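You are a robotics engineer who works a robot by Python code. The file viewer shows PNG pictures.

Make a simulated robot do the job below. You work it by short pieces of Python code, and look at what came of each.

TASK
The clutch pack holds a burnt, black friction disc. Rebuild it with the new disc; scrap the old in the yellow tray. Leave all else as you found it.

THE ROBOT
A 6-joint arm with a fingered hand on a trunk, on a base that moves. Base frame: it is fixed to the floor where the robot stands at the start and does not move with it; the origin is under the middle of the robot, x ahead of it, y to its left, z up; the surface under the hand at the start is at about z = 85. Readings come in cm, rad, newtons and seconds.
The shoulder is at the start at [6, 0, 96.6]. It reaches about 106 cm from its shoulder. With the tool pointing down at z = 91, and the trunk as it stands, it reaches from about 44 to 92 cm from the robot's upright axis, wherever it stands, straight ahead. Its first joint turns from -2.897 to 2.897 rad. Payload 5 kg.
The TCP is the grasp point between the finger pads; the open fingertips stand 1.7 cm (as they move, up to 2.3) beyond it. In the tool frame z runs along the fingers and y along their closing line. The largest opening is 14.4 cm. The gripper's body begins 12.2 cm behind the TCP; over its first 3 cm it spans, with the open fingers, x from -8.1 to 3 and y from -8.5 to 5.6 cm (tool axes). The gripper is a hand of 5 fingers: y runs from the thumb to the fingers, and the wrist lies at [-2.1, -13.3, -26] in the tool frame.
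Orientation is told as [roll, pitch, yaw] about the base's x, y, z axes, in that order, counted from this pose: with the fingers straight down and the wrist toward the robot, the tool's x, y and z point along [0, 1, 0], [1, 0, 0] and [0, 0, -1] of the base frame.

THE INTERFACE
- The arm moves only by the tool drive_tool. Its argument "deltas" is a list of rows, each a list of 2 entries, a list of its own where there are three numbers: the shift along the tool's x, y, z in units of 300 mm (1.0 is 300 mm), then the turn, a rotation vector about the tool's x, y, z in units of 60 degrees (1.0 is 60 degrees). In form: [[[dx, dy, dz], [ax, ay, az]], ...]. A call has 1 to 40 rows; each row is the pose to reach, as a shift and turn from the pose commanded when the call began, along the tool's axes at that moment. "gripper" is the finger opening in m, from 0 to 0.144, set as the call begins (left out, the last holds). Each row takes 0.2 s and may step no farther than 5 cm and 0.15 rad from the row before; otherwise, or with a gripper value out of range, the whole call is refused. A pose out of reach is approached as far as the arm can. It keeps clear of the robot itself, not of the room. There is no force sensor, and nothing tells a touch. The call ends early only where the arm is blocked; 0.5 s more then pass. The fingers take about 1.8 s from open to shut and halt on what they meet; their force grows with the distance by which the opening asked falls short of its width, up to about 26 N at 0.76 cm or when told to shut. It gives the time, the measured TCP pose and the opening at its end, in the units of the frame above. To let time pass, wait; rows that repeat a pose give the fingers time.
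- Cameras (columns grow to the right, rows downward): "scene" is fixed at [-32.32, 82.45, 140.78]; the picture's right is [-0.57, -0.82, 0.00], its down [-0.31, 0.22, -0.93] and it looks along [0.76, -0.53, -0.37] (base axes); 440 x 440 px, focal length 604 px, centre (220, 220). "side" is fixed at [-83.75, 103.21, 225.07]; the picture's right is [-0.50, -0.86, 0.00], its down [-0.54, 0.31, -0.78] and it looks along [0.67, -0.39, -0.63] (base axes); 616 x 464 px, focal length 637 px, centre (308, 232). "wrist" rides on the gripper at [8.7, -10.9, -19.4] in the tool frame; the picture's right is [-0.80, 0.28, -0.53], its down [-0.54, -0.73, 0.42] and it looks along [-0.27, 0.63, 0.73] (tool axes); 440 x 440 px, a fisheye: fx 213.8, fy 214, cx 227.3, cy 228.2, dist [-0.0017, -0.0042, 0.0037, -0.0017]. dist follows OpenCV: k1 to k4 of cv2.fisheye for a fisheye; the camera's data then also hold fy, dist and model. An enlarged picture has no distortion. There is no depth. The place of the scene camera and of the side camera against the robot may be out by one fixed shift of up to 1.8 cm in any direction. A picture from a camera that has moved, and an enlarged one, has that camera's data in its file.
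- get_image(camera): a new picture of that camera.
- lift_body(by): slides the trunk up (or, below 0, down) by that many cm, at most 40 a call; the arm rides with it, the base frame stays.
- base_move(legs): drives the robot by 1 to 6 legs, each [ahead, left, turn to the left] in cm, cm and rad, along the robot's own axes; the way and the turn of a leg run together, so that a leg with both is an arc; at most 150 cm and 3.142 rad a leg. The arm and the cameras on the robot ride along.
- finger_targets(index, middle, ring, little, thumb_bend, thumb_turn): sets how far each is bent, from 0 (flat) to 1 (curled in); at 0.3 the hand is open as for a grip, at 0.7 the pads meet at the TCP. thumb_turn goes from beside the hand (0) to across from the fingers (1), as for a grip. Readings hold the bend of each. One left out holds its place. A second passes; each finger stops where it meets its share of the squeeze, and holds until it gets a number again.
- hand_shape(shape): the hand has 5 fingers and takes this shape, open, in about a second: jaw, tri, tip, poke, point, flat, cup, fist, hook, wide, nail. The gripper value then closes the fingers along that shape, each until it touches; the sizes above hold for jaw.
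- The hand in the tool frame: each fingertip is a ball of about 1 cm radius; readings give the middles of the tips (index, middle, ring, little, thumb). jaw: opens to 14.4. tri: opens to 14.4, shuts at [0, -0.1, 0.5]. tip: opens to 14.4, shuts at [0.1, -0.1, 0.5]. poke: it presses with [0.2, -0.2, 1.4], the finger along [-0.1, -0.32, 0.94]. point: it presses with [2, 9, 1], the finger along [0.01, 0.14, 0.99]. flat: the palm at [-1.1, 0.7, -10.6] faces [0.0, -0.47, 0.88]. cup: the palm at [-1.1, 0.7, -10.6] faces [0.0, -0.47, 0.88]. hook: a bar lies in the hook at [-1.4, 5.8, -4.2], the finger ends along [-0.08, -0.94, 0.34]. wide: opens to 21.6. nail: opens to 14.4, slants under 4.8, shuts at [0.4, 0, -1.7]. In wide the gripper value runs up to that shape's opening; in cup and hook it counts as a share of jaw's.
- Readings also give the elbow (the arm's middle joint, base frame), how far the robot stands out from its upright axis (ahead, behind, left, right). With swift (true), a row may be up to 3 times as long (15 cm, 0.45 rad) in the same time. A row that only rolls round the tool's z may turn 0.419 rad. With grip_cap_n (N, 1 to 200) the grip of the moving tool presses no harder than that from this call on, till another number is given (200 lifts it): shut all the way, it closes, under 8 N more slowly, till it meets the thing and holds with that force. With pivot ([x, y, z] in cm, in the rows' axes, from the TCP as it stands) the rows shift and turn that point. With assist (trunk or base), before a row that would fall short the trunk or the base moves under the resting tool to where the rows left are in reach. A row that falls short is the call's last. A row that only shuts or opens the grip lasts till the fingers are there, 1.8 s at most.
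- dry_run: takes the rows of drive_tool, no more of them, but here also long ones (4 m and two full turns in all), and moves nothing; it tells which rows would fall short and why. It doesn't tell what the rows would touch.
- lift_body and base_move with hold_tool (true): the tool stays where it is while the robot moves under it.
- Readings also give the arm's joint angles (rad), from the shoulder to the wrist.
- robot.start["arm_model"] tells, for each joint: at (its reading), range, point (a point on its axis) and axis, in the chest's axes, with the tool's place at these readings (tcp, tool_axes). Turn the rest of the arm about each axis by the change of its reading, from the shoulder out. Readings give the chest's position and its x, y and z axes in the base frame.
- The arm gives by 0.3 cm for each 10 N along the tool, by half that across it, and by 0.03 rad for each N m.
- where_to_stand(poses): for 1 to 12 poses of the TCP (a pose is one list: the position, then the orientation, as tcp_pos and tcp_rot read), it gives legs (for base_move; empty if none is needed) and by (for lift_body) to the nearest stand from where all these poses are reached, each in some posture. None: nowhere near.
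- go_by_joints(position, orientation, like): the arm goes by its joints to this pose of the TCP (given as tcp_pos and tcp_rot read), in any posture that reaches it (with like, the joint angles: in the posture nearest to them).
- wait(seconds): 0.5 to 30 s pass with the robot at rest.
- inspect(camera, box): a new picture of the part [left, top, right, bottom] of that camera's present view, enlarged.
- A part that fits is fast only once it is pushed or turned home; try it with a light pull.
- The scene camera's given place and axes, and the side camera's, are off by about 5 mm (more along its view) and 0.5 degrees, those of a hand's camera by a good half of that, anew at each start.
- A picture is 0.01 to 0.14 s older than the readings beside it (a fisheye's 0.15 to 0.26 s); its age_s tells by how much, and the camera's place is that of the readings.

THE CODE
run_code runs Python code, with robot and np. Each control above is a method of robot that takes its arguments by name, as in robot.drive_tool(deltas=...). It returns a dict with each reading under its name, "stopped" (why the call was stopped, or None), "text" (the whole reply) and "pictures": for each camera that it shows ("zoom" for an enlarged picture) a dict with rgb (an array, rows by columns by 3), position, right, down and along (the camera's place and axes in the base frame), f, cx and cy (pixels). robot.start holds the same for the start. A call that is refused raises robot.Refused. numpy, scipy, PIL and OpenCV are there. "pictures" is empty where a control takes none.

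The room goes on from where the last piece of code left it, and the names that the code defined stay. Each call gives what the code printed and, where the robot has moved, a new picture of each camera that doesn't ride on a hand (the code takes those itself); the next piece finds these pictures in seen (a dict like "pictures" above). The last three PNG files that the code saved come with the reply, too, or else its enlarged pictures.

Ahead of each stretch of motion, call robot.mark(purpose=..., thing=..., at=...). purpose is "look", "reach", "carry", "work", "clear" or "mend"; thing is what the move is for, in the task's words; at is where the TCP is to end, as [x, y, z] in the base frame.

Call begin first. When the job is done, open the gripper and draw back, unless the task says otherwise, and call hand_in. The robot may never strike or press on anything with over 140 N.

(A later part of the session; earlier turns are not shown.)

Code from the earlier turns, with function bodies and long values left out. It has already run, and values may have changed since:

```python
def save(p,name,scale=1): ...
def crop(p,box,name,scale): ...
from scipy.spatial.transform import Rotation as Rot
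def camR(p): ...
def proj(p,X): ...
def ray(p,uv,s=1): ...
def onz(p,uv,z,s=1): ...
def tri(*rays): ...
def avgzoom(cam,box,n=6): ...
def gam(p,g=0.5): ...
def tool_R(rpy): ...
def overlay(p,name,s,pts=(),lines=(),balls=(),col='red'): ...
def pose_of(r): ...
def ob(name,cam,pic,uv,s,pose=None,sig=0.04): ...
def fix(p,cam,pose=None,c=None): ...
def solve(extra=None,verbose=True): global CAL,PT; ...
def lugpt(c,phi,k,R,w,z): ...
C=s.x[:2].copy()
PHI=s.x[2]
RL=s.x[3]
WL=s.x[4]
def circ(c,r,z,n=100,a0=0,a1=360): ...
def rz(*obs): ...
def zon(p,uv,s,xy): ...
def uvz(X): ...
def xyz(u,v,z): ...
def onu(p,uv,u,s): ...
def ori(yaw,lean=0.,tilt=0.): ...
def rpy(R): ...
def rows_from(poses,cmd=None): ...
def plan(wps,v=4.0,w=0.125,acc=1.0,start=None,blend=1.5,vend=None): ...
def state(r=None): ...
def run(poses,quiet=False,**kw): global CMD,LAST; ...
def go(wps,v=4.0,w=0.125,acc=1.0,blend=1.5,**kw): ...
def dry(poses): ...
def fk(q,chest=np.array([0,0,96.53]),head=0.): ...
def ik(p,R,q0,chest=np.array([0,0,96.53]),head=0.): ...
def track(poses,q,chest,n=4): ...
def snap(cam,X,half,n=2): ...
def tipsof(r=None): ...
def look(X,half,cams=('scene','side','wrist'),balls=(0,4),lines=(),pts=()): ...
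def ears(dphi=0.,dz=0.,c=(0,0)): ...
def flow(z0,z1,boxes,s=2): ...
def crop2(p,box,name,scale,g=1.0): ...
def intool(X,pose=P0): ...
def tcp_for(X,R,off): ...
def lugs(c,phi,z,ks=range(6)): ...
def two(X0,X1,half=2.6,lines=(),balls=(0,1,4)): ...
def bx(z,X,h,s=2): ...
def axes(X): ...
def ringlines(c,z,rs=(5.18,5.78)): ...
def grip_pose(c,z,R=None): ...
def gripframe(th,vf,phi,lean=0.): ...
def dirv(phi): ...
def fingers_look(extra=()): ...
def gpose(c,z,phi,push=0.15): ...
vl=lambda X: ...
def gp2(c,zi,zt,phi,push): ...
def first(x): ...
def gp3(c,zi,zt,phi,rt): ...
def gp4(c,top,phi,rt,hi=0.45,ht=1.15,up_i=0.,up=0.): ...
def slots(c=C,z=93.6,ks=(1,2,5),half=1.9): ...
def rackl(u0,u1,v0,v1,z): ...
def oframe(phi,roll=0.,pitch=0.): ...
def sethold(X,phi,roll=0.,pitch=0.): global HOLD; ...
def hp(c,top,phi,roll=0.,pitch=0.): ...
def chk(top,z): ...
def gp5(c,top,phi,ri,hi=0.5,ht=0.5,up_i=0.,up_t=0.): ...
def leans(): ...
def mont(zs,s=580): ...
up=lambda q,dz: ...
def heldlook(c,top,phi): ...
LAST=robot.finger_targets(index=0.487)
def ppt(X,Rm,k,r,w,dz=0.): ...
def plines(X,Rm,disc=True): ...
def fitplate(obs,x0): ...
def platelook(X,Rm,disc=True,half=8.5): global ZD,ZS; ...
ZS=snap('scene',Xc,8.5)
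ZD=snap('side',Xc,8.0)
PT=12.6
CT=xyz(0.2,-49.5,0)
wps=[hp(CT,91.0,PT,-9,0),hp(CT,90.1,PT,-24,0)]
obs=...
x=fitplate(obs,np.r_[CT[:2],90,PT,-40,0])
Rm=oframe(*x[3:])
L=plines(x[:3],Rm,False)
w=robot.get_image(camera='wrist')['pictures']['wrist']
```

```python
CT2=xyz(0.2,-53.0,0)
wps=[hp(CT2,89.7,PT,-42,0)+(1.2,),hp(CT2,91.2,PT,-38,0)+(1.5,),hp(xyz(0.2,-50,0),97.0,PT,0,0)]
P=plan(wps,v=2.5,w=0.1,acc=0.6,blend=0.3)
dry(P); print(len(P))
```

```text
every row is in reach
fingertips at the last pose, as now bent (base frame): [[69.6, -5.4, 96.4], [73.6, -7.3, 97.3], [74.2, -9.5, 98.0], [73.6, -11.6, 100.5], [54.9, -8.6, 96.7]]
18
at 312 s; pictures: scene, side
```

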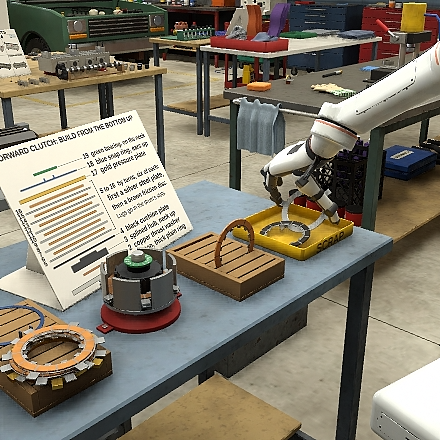

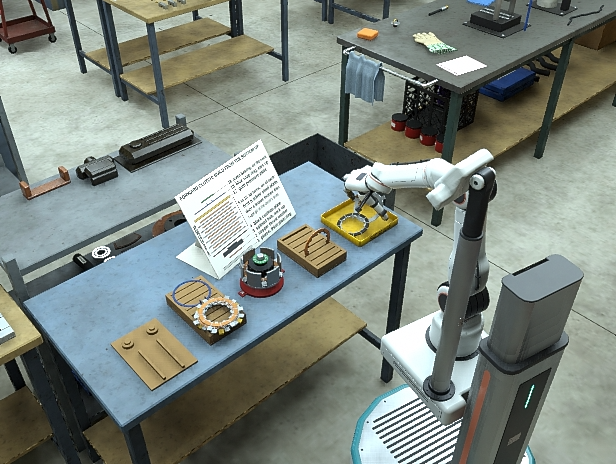

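```python
q=hp(CT2,89.7,PT,-42,0)
robot.mark(purpose='work',thing='burnt friction disc: draw the steel plate out from under it',at=list(map(float,q[0])))
go([q],v=1.5,w=0.07,acc=0.6)
platelook(np.r_[CT2[:2],89.7],oframe(PT,-41),disc=False,half=12)
```

```text
t 313.5 tcp uvz [  2.21 -53.39  89.98] err [ 0.01 -0.19 -0.15] rot err deg [-0.42  0.04  0.12] w 13.63 stopped None
 tips uvz [[7.8, -53.28, 89.39], [11.29, -54.69, 91.91], [11.34, -55.85, 93.88], [10.26, -55.52, 97.11], [-7.26, -52.86, 89.55]]
 tool [[0.84, 5.53, 0.61], [-1.71, 9.22, -0.02], [-3.91, 9.43, -0.6], [-6.01, 8.6, -3.18], [0.08, -9.48, -0.52]] [0.45, 0.26, 0.25, 0.25, 0.0, 0.97] q [-0.08, 0.077, 0.0, 2.171, -1.801, 0.574, 0.894]
at 313 s; pictures: scene, side, b.png, c.png
```

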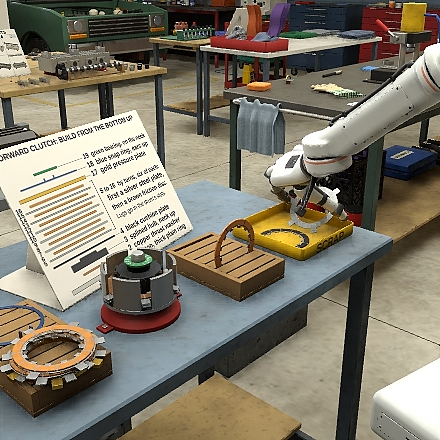

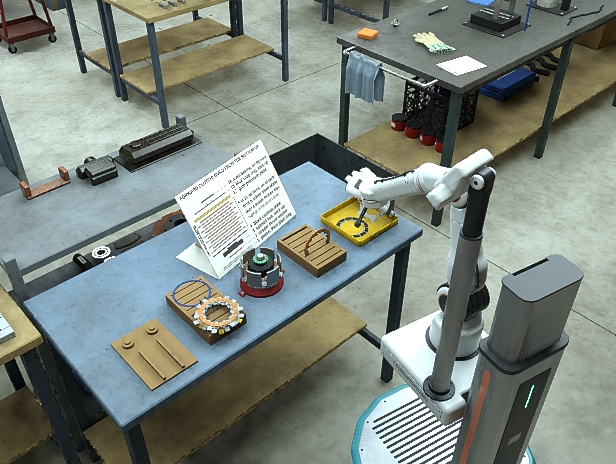

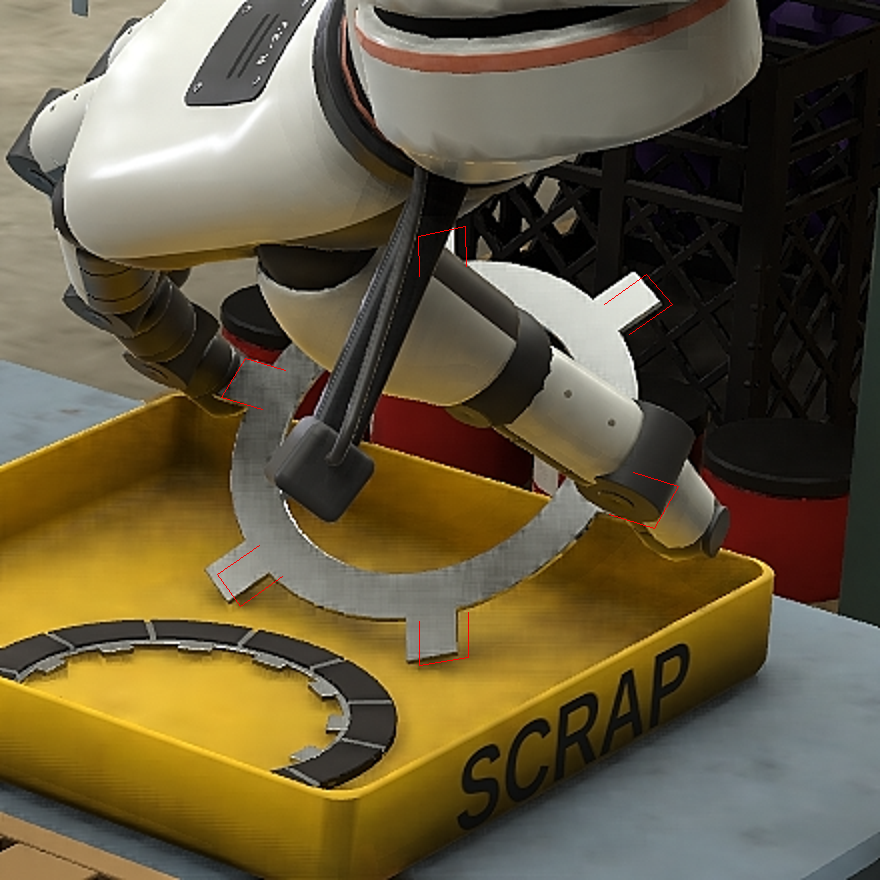

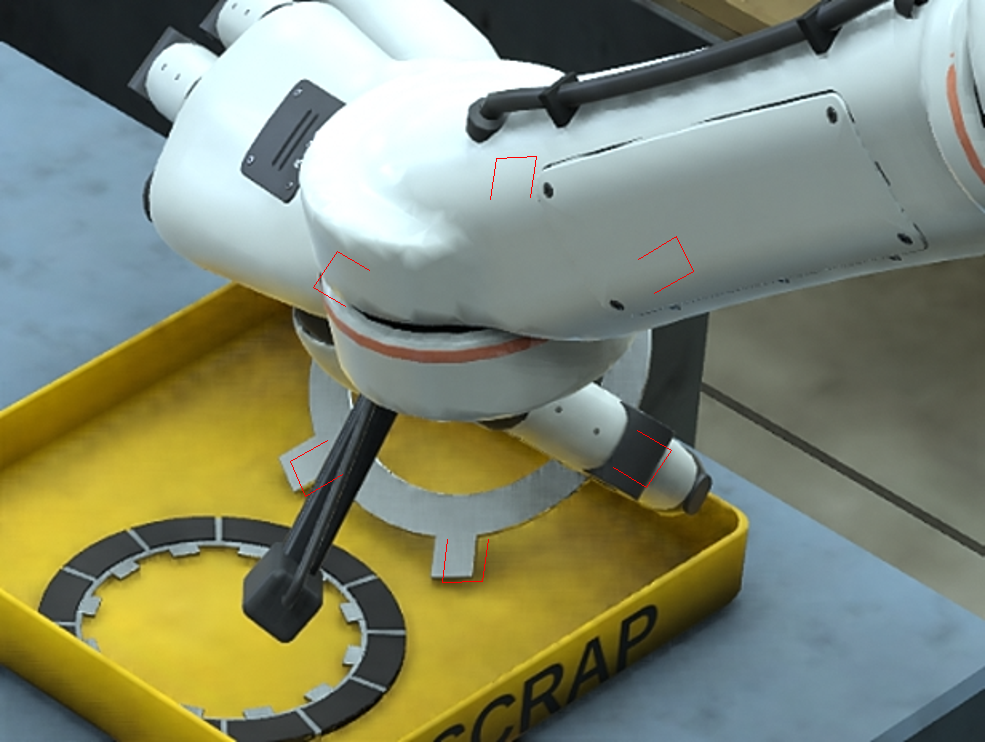

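```python
wps=[hp(CT2,91.5,PT,-39,0)+(1.5,),hp(xyz(0,-48,0),97.5,PT,-8,0),hp(xyz(0,-34,0),100.4,PT+7,0,0),hp(xyz(0,-7,0),100.4,PHI-4,0,0),hp(C,98.8,PHI,0,0)]
robot.mark(purpose='carry',thing='steel plate back into the drum',at=list(map(float,hp(C,91.2,PHI)[0])))
go(wps,v=3.8,w=0.11,acc=0.7,blend=1.2)
platelook(np.r_[C[:2],98.8],oframe(PHI),disc=False)
```

```text
t 319.3 tcp uvz [ 1.89  0.69 98.78] err [ 0.12 -0.11 -0.27] rot err deg [ 0.01  0.07 -0.  ] w 13.63 stopped None
 tips uvz [[6.45, 3.95, 98.43], [10.87, 3.31, 99.38], [12.0, 1.46, 100.08], [12.02, -0.73, 102.72], [-6.63, -3.5, 98.79]]
 tool [[0.89, 5.52, 0.6], [-1.71, 9.22, -0.02], [-3.91, 9.43, -0.6], [-6.01, 8.6, -3.18], [0.08, -9.48, -0.52]] [0.45, 0.26, 0.25, 0.25, 0.0, 0.97] q [-0.737, 0.117, 0.0, 1.723, -0.309, 0.703, -0.07]
at 319 s; pictures: scene, side, b.png, c.png
```

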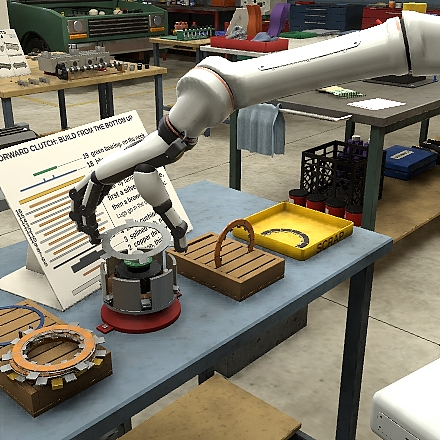

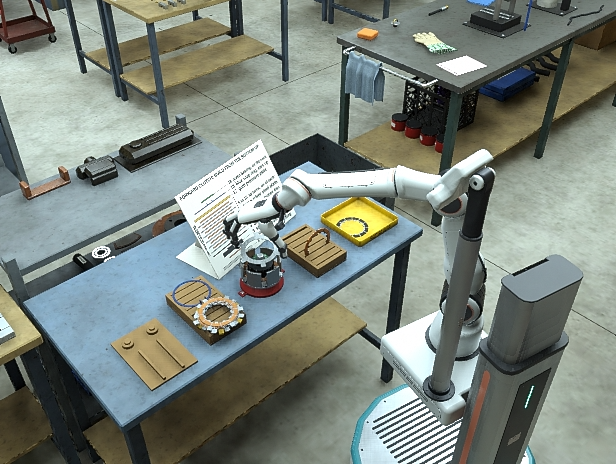

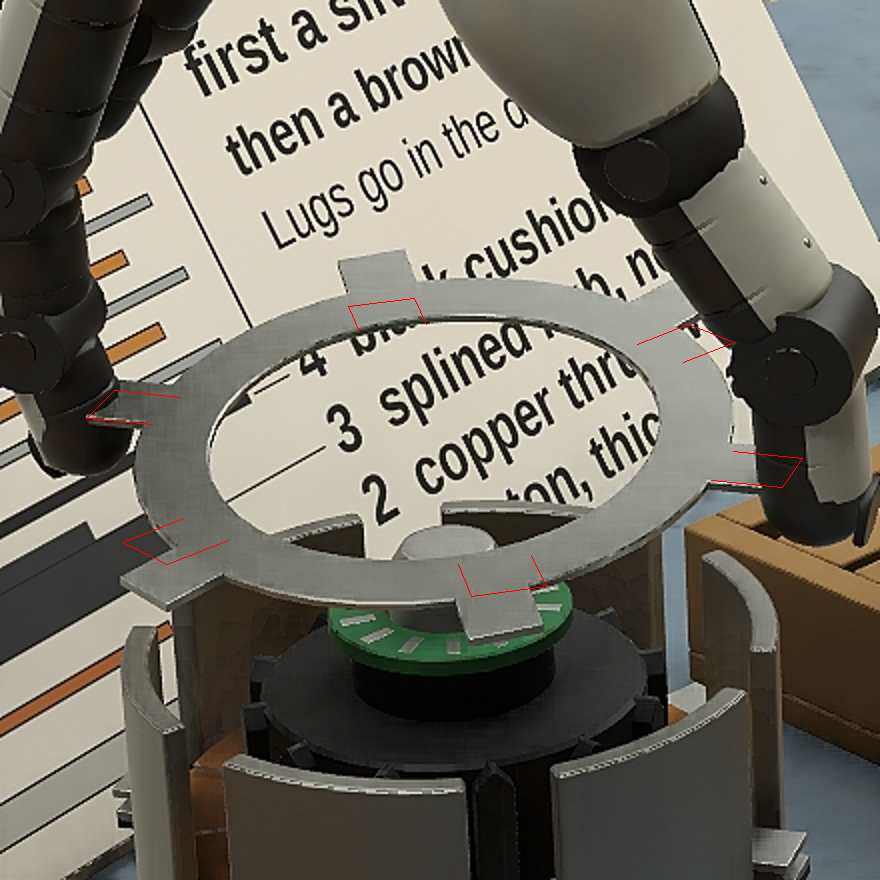

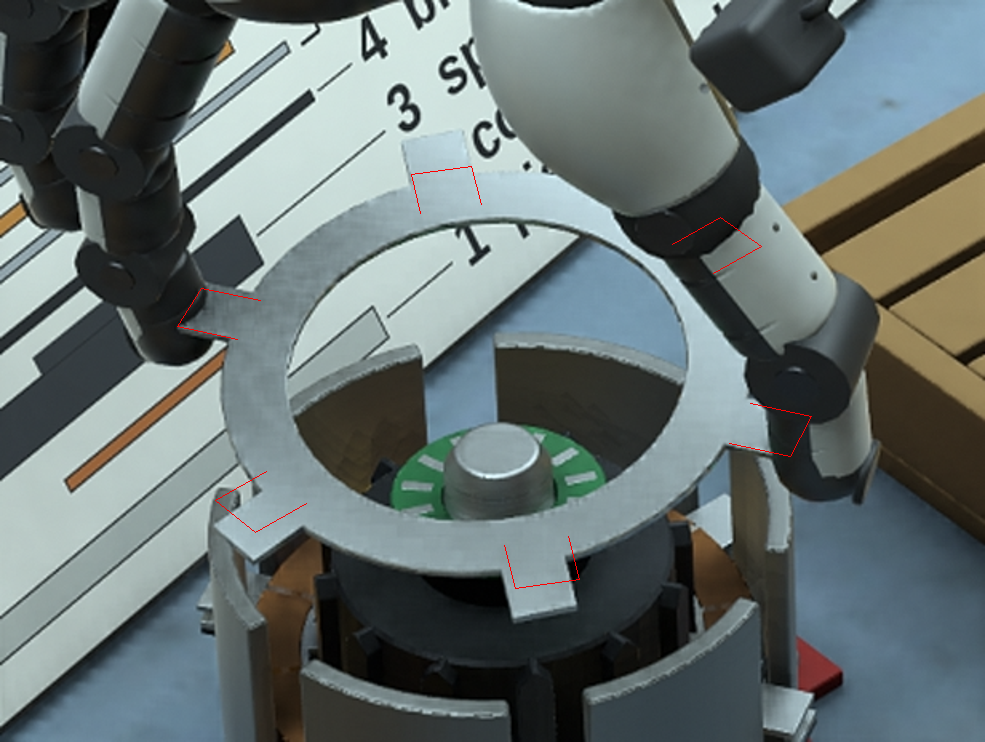

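```python
obs=[(ZS,2,1,-1,(121,577)),(ZS,2,1,1,(166,605)),(ZS,2,2,-1,(469,638)),(ZS,2,2,1,(541,627)),(ZS,2,5,1,(338,260)),(ZS,2,5,-1,(405,250)),(ZS,2,0,1,(90,415)),
     (ZD,1.6,1,-1,(215,528)),(ZD,1.6,1,1,(253,560)),(ZD,1.6,2,-1,(511,620)),(ZD,1.6,2,1,(576,609)),(ZD,1.6,5,1,(404,140)),(ZD,1.6,5,-1,(463,130)),(ZD,1.6,0,1,(182,325))]
x=fitplate(obs,np.r_[C[:2],98.8,PHI,-8,0])
L=plines(x[:3],oframe(*x[3:]),False)
# drum slots as reference
def slotlines(z=94.5):
    out=[]
    for k in range(6):
        for s in (-1,1):
            out.append(np.array([lugpt(C,PHI,k,5.81,s*0.83,z),lugpt(C,PHI,k,6.376,s*0.83,z),lugpt(C,PHI,k,6.376,s*0.83,z-2)]))
    return out
overlay(ZS,'b.png',2,lines=L+slotlines()); overlay(ZD,'c.png',1.6,lines=L+slotlines())
```

```text
fit uvz [ 0.    0.11 98.95] phi,roll,pitch [42.51 -9.    0.27] res [ 0.1  0.9  0.6  0.5  0.3  2.   2.2 -1.3  3.8  0.7  3.  -1.  -7.9  0.6 -1.2 -1.9  0.6  1.3  1.7 -0.5  0.3 -1.8  1.3  0.7  2.9 -0.7 -7.7  0.1]
at 319 s; pictures: b.png, c.png
```

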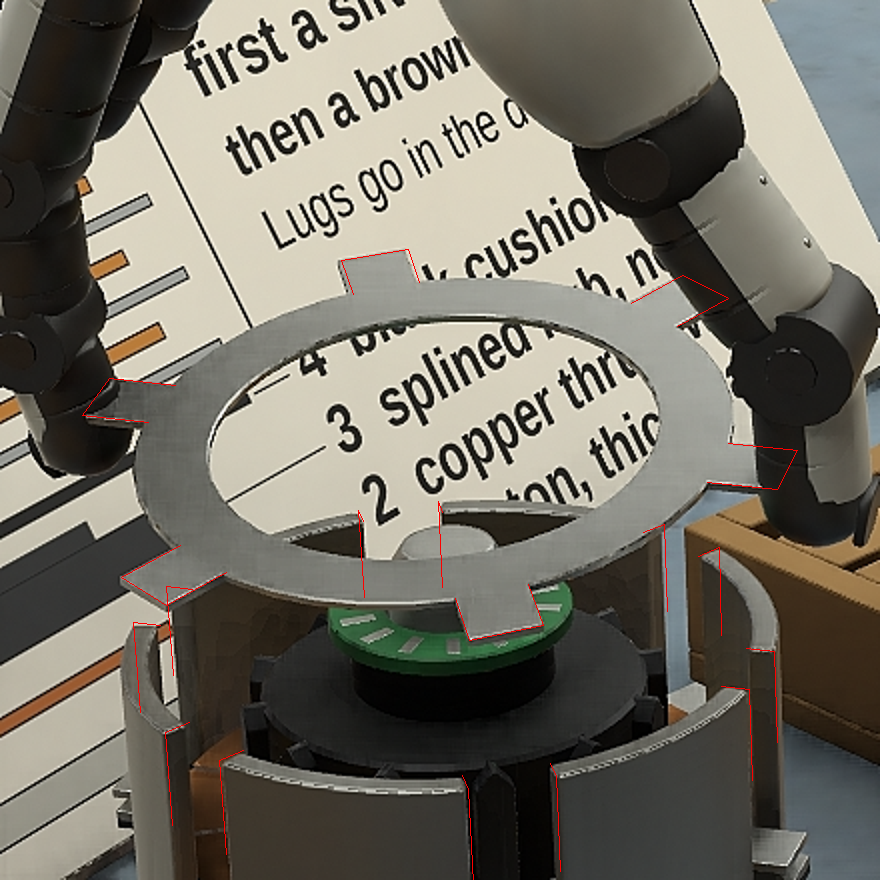

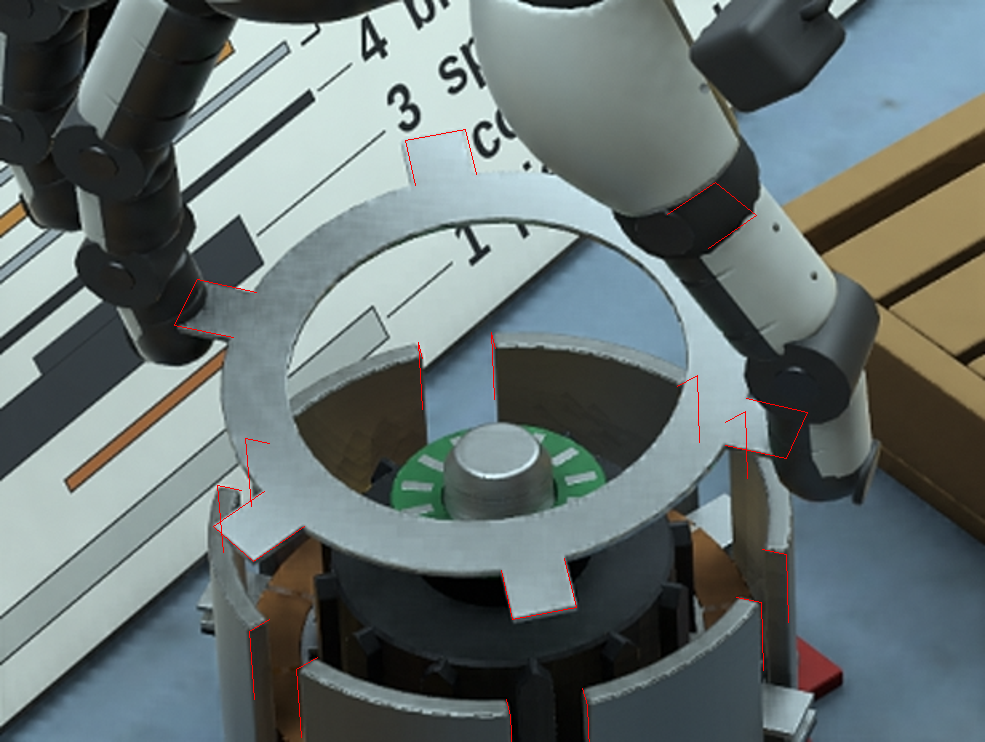

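```python
def setholdm(x):
    global HM
    p,R=pose_of(LAST); HM=(R.T@(x[:3]-p),R.T@oframe(*x[3:]))
def platenow(show=True):
    p,R=pose_of(LAST); X=p+R@HM[0]; Rm=R@HM[1]; e=Rot.from_matrix(Rm).as_euler('ZYX',degrees=True); x=np.r_[X,e[0],e[2],-e[1]]
    if show: print('plate by readings',uvz(X),x[3:])
    return x
setholdm(x)
HOLD=HM   # command frame = measured frame; the arm's own error is corrected at the rim
go([hp(C,95.1,PHI,0,0)],v=1.6,w=0.07,acc=0.6)
x=platenow()
platelook(x[:3],oframe(*x[3:]),disc=False)
slots(z=94.6).save('a.png')
```

```text
t 320.7 tcp uvz [ 1.91  0.77 95.16] err [-0.04 -0.16 -0.3 ] rot err deg [-0.01 -0.28 -0.  ] w 13.63 stopped None
 tips uvz [[6.43, 4.1, 94.85], [10.91, 3.39, 95.32], [12.1, 1.47, 95.67], [12.34, -1.06, 97.98], [-6.59, -3.46, 95.35]]
 tool [[0.89, 5.52, 0.6], [-1.71, 9.22, -0.02], [-3.91, 9.43, -0.6], [-6.01, 8.6, -3.18], [0.08, -9.48, -0.52]] [0.45, 0.26, 0.25, 0.25, 0.0, 0.97] q [-0.653, 0.152, 0.0, 1.775, 0.044, 0.625, -0.295]
plate by readings [ 0.04  0.16 95.41] [42.73  0.15 -0.23]
at 321 s; pictures: scene, side, b.png, c.png, a.png
```

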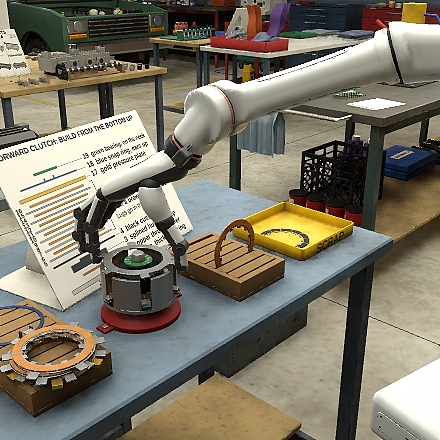

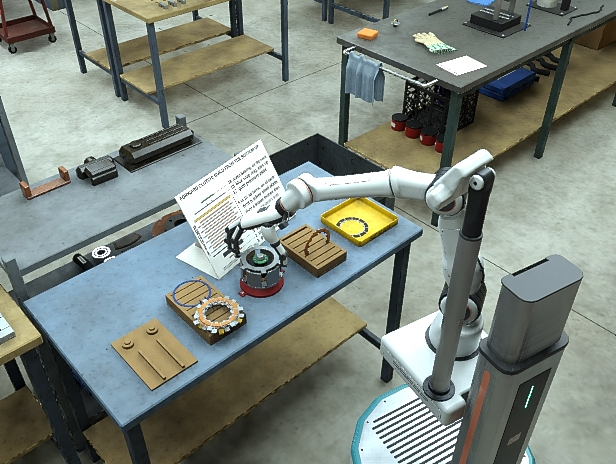

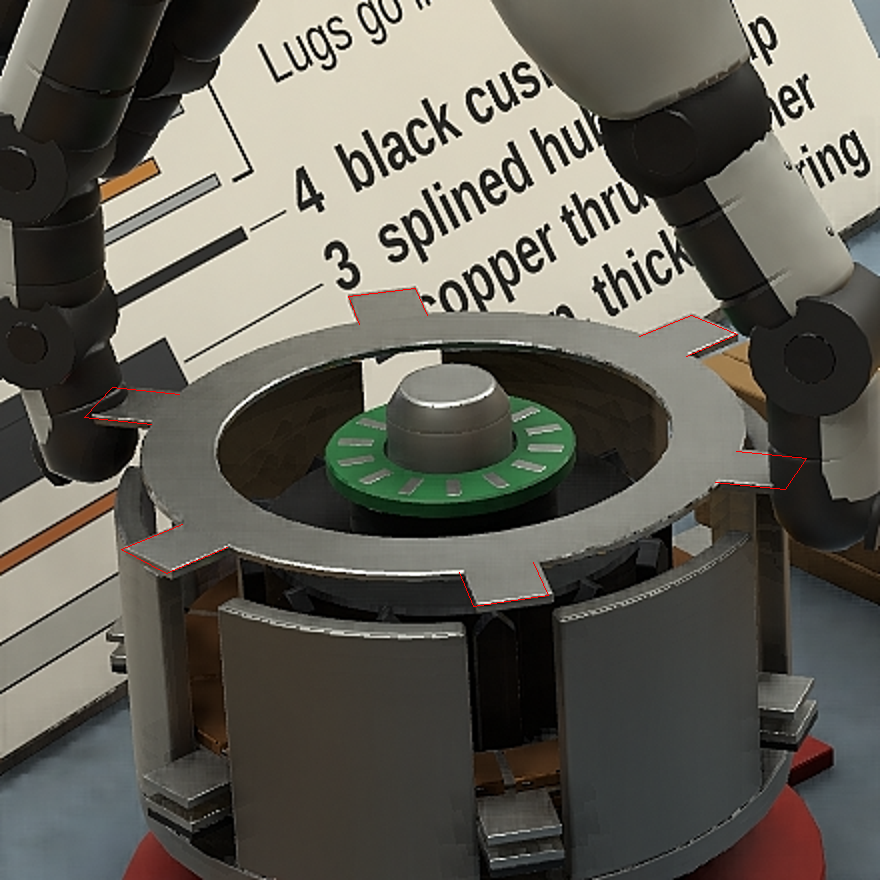

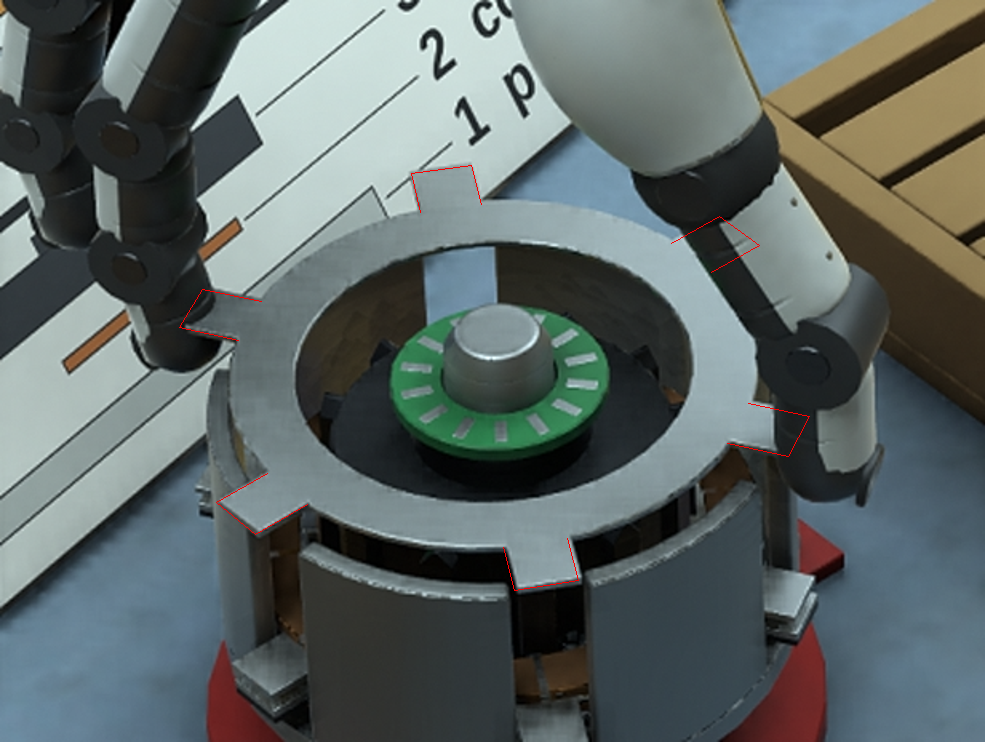

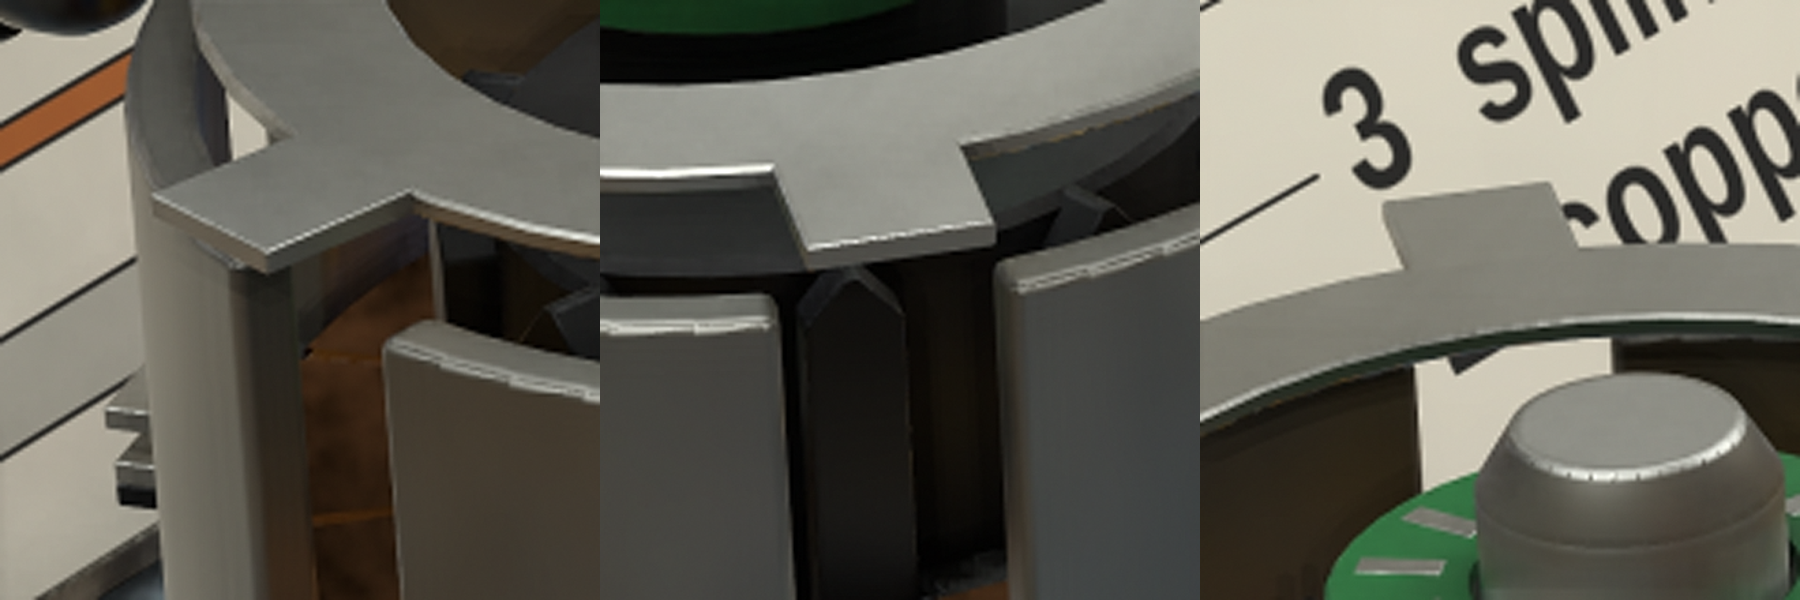

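```python
CC=xyz(-0.02,-0.15,0)
go([hp(CC,94.8,PHI,0,0)+(0.6,),hp(CC,93.6,PHI,0,0)+(0.6,)],v=0.8,w=0.07,acc=0.5,blend=0.1)
x=platenow()
platelook(x[:3],oframe(*x[3:]),disc=False)
```

```text
t 322.0 tcp uvz [ 1.8  0.4 93.7] err [ 0.04  0.07 -0.34] rot err deg [-0.04 -0.1   0.17] w 13.62 stopped None
 tips uvz [[6.27, 3.63, 93.36], [10.81, 2.98, 93.89], [11.99, 1.06, 94.24], [12.22, -1.47, 96.55], [-6.71, -3.81, 93.87]]
 tool [[0.84, 5.42, 0.64], [-1.71, 9.22, -0.02], [-3.91, 9.43, -0.6], [-6.01, 8.6, -3.18], [0.08, -9.48, -0.52]] [0.45, 0.26, 0.25, 0.25, 0.01, 0.97] q [-0.651, 0.157, 0.0, 1.808, 0.072, 0.583, -0.304]
plate by readings [-0.07 -0.21 93.94] [42.56  0.08 -0.06]
at 322 s; pictures: scene, side, b.png, c.png
```

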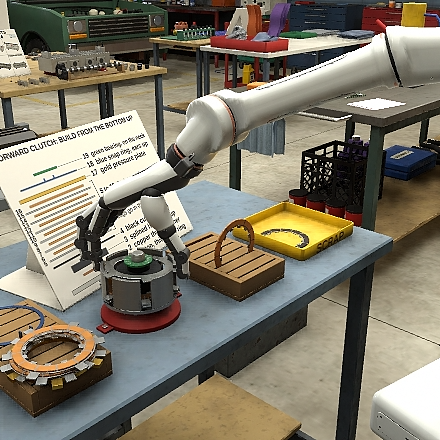

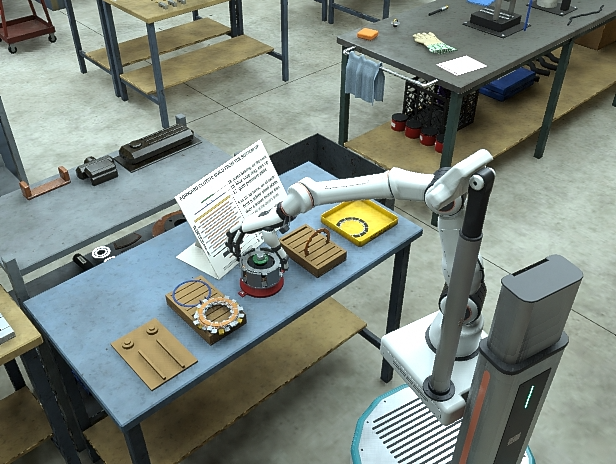

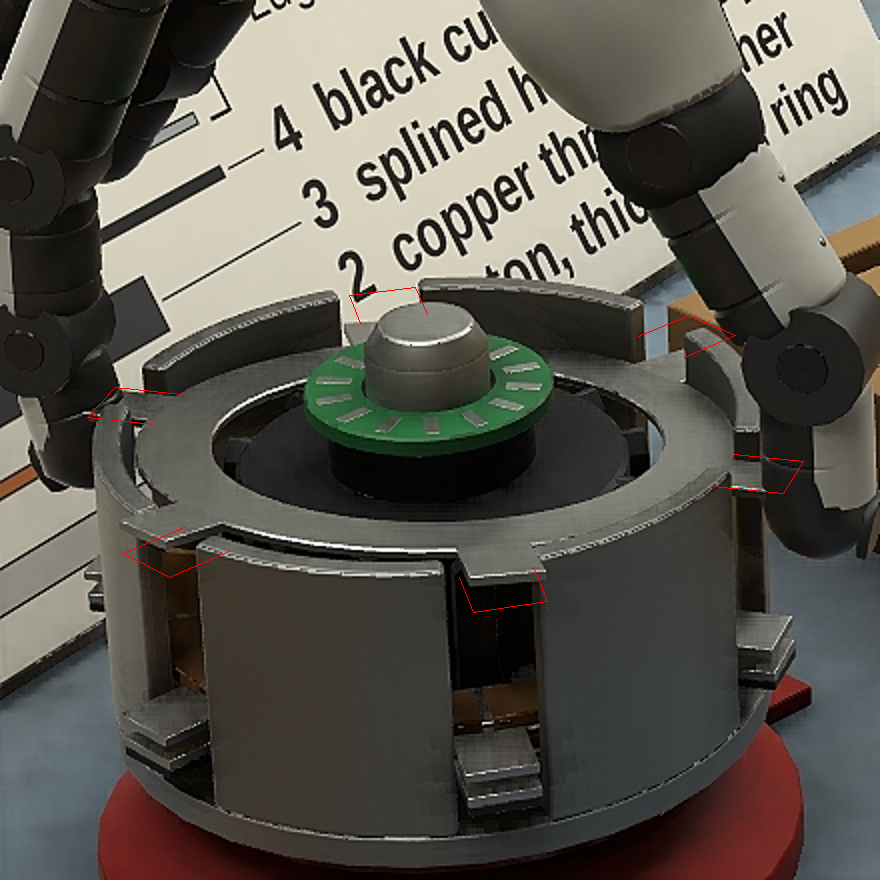

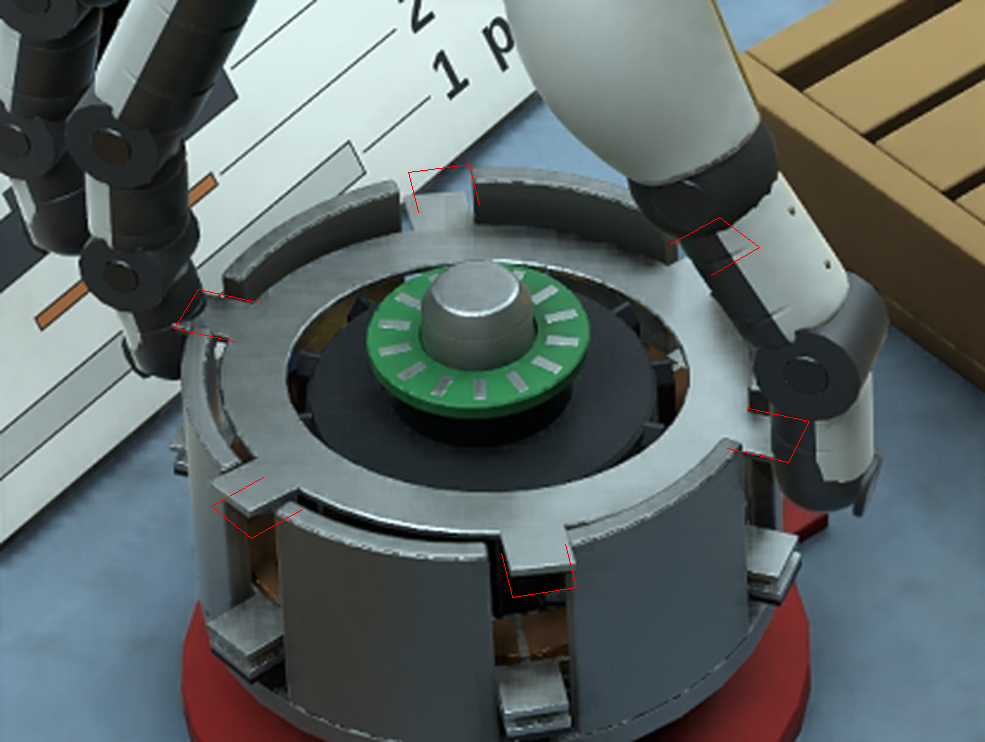

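```python
obs=[(ZS,2,1,-1,(121,521)),(ZS,2,1,1,(166,537)),(ZS,2,2,-1,(470,578)),(ZS,2,2,1,(546,571)),(ZS,2,5,1,(343,323)),
     (ZD,1.6,1,-1,(212,481)),(ZD,1.6,1,1,(250,509)),(ZD,1.6,2,-1,(511,571)),(ZD,1.6,2,1,(574,565)),(ZD,1.6,5,1,(405,198)),(ZD,1.6,5,-1,(466,192))]
x=fitplate(obs,np.r_[C[:2],93.9,PHI,5,0])
def luggaps(x):
    Rm=oframe(*x[3:]); out=[]
    for k in range(6):
        P=ppt(x[:3],Rm,k,6.1,0); t=dirv(PHI+60*k+90); out.append((k,round(float((P-np.r_[C[:2],0])@t),2),round(float(P[2]),2)))
    print('lug: tangential offset, top z',out)
luggaps(x)
slots(z=94.3,half=1.6).save('a.png')
```

```text
fit uvz [-0.01 -0.18 93.91] phi,roll,pitch [42.86  6.87  0.8 ] res [-0.5 -2.7  0.2  1.7  1.7 -0.9  0.2  0.6  2.2  2.1 -3.1  0.  -1.   1.7 -0.  -0.1  1.2 -0.  -0.5 -1.7 -0.7 -0.7]
lug: tangential offset, top z [(0, -0.14, 93.99), (1, 0.01, 94.58), (2, 0.2, 94.5), (3, 0.17, 93.82), (4, -0.01, 93.23), (5, -0.12, 93.32)]
at 322 s; pictures: a.png
```

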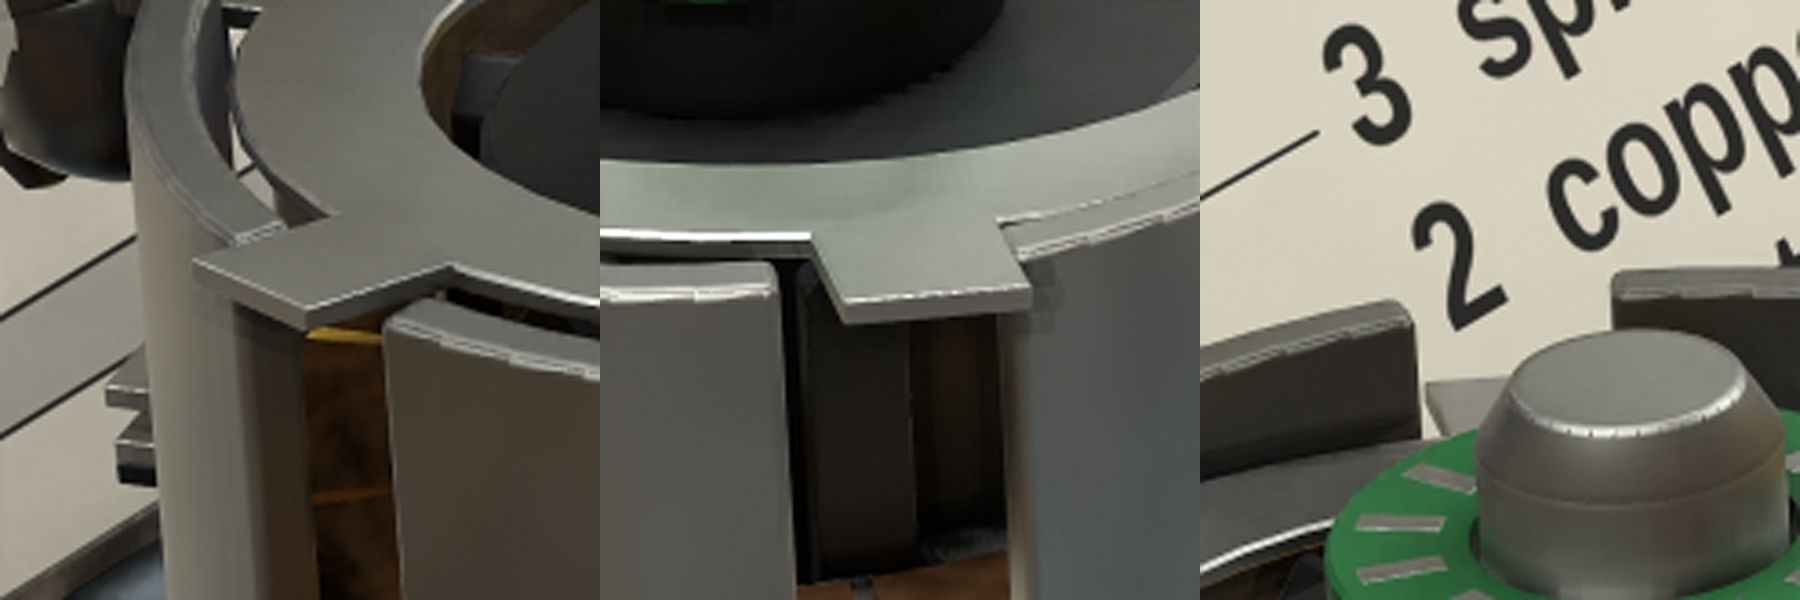

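```python
setholdm(x); HOLD=HM
CC=xyz(0.0,-0.03,0)
robot.mark(purpose='carry',thing='steel plate back into the drum',at=list(map(float,hp(C,91.2,PHI)[0])))
go([hp(CC,93.6,PHI,6.9,0.6)+(0.3,),hp(CC,93.45,PHI,1.5,0.6)+(0.8,)],v=0.8,w=0.04,acc=0.5,blend=0.05)
x=platenow(); luggaps(x)
platelook(x[:3],oframe(*x[3:]),disc=False)
```

```text
t 323.1 tcp uvz [ 1.8   0.58 93.43] err [ 0.02 -0.06 -0.15] rot err deg [-0.33 -0.08  0.17] w 13.61 stopped None
 tips uvz [[6.36, 3.77, 92.98], [10.82, 3.13, 93.81], [11.97, 1.23, 94.36], [12.08, -1.11, 96.86], [-6.7, -3.64, 93.53]]
 tool [[0.83, 5.47, 0.7], [-1.71, 9.22, -0.02], [-3.91, 9.43, -0.6], [-6.01, 8.6, -3.18], [-0.01, -9.48, -0.5]] [0.45, 0.26, 0.25, 0.25, 0.01, 0.97] q [-0.702, 0.152, 0.0, 1.81, -0.145, 0.569, -0.117]
plate by readings [-0.02  0.03 93.6 ] [42.56  1.83  0.7 ]
lug: tangential offset, top z [(0, 0.02, 93.68), (1, 0.0, 93.81), (2, -0.03, 93.73), (3, -0.06, 93.53), (4, -0.04, 93.4), (5, 0.0, 93.47)]
at 323 s; pictures: scene, side, b.png, c.png
```

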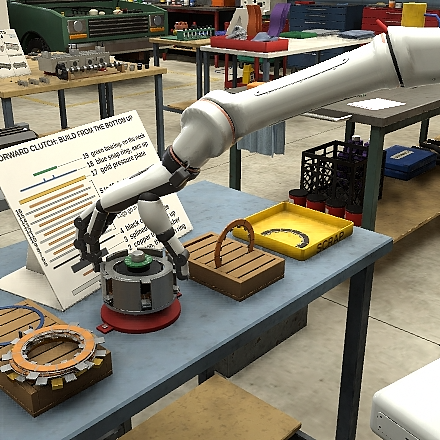

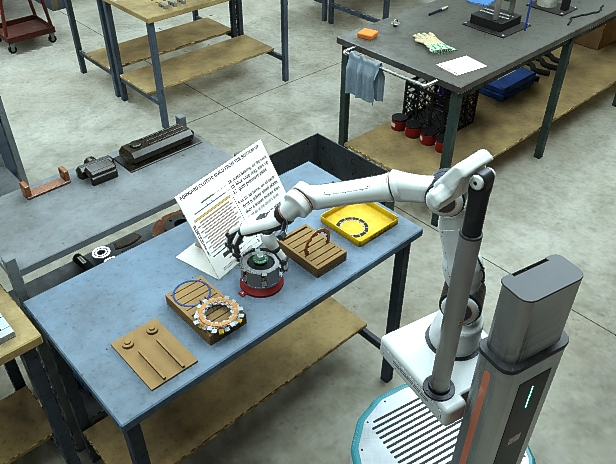

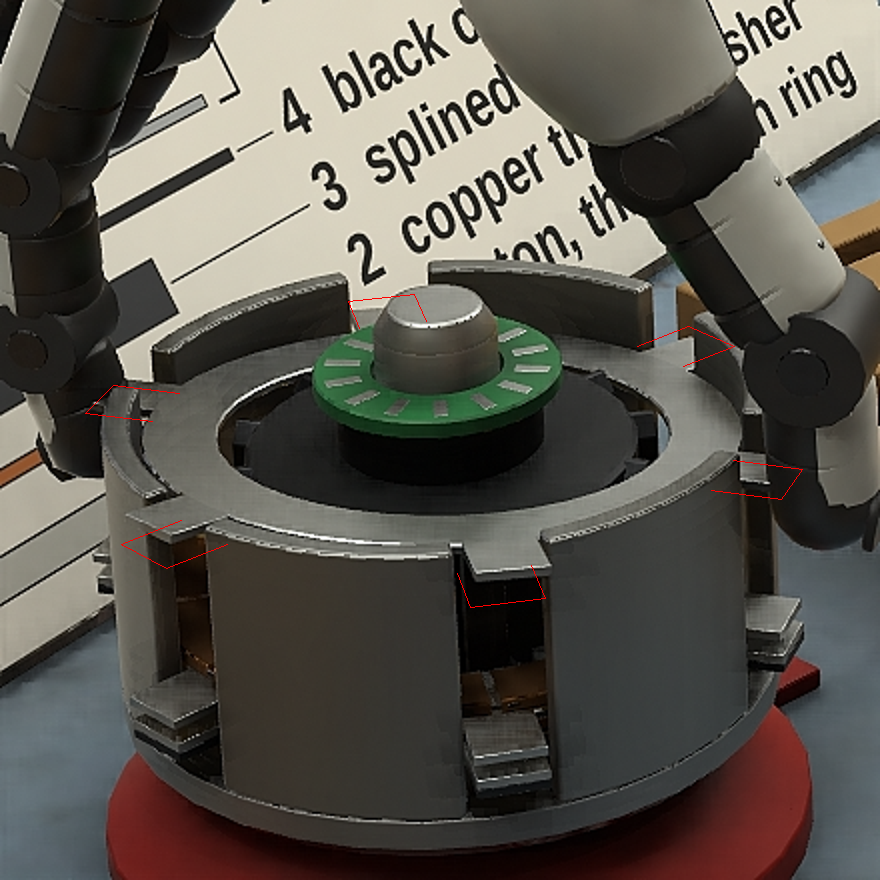

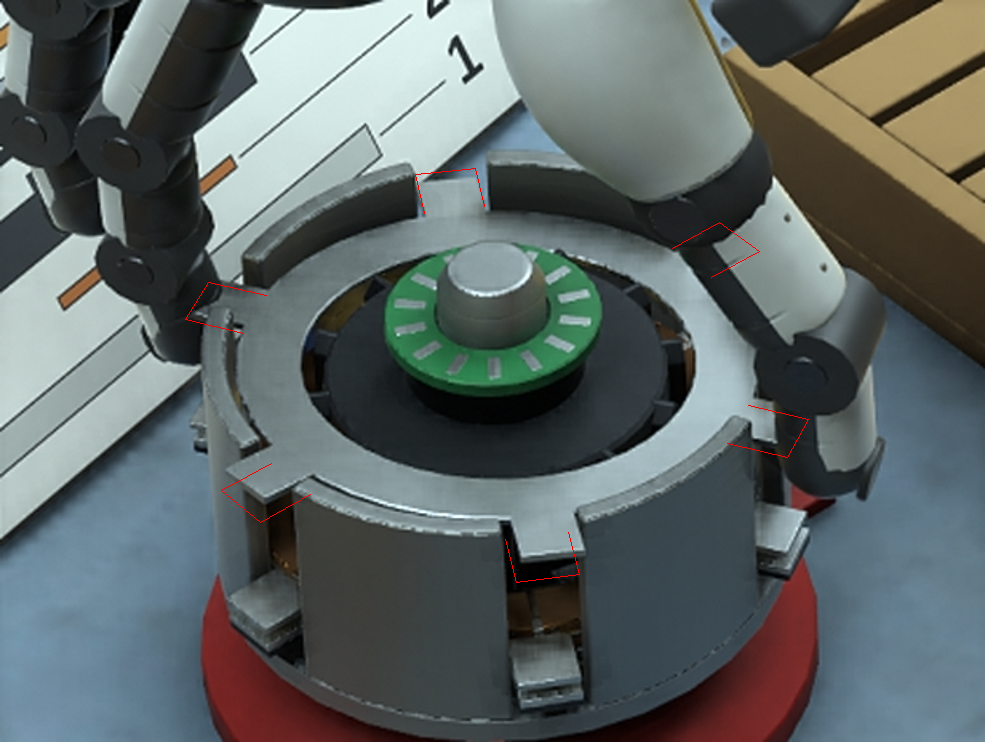

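```python
obs=[(ZS,2,1,-1,(126,514)),(ZS,2,1,1,(171,532)),(ZS,2,2,-1,(476,574)),(ZS,2,2,1,(550,567)),(ZS,2,5,1,(353,311)),
     (ZD,1.6,1,-1,(226,468)),(ZD,1.6,1,1,(265,497)),(ZD,1.6,2,-1,(522,558)),(ZD,1.6,2,1,(585,552)),(ZD,1.6,5,1,(420,183)),(ZD,1.6,5,-1,(478,178))]
x=fitplate(obs,np.r_[C[:2],93.9,PHI,5,0]); luggaps(x)
chk(93.7,93.5)
```

```text
fit uvz [-0.08 -0.06 93.79] phi,roll,pitch [42.64  6.12  0.92] res [-0.1 -1.5  0.4  1.6  0.6 -0.7  1.2  0.6  0.   0.2 -0.6 -0.2 -0.5  0.5 -0.8 -0.3 -0.7 -0.2 -0.7 -0.1  0.9 -0.1]
lug: tangential offset, top z [(0, -0.02, 93.89), (1, 0.06, 94.41), (2, 0.1, 94.31), (3, 0.0, 93.7), (4, -0.09, 93.18), (5, -0.08, 93.28)]
at 323 s; pictures: a.png, b.png
```

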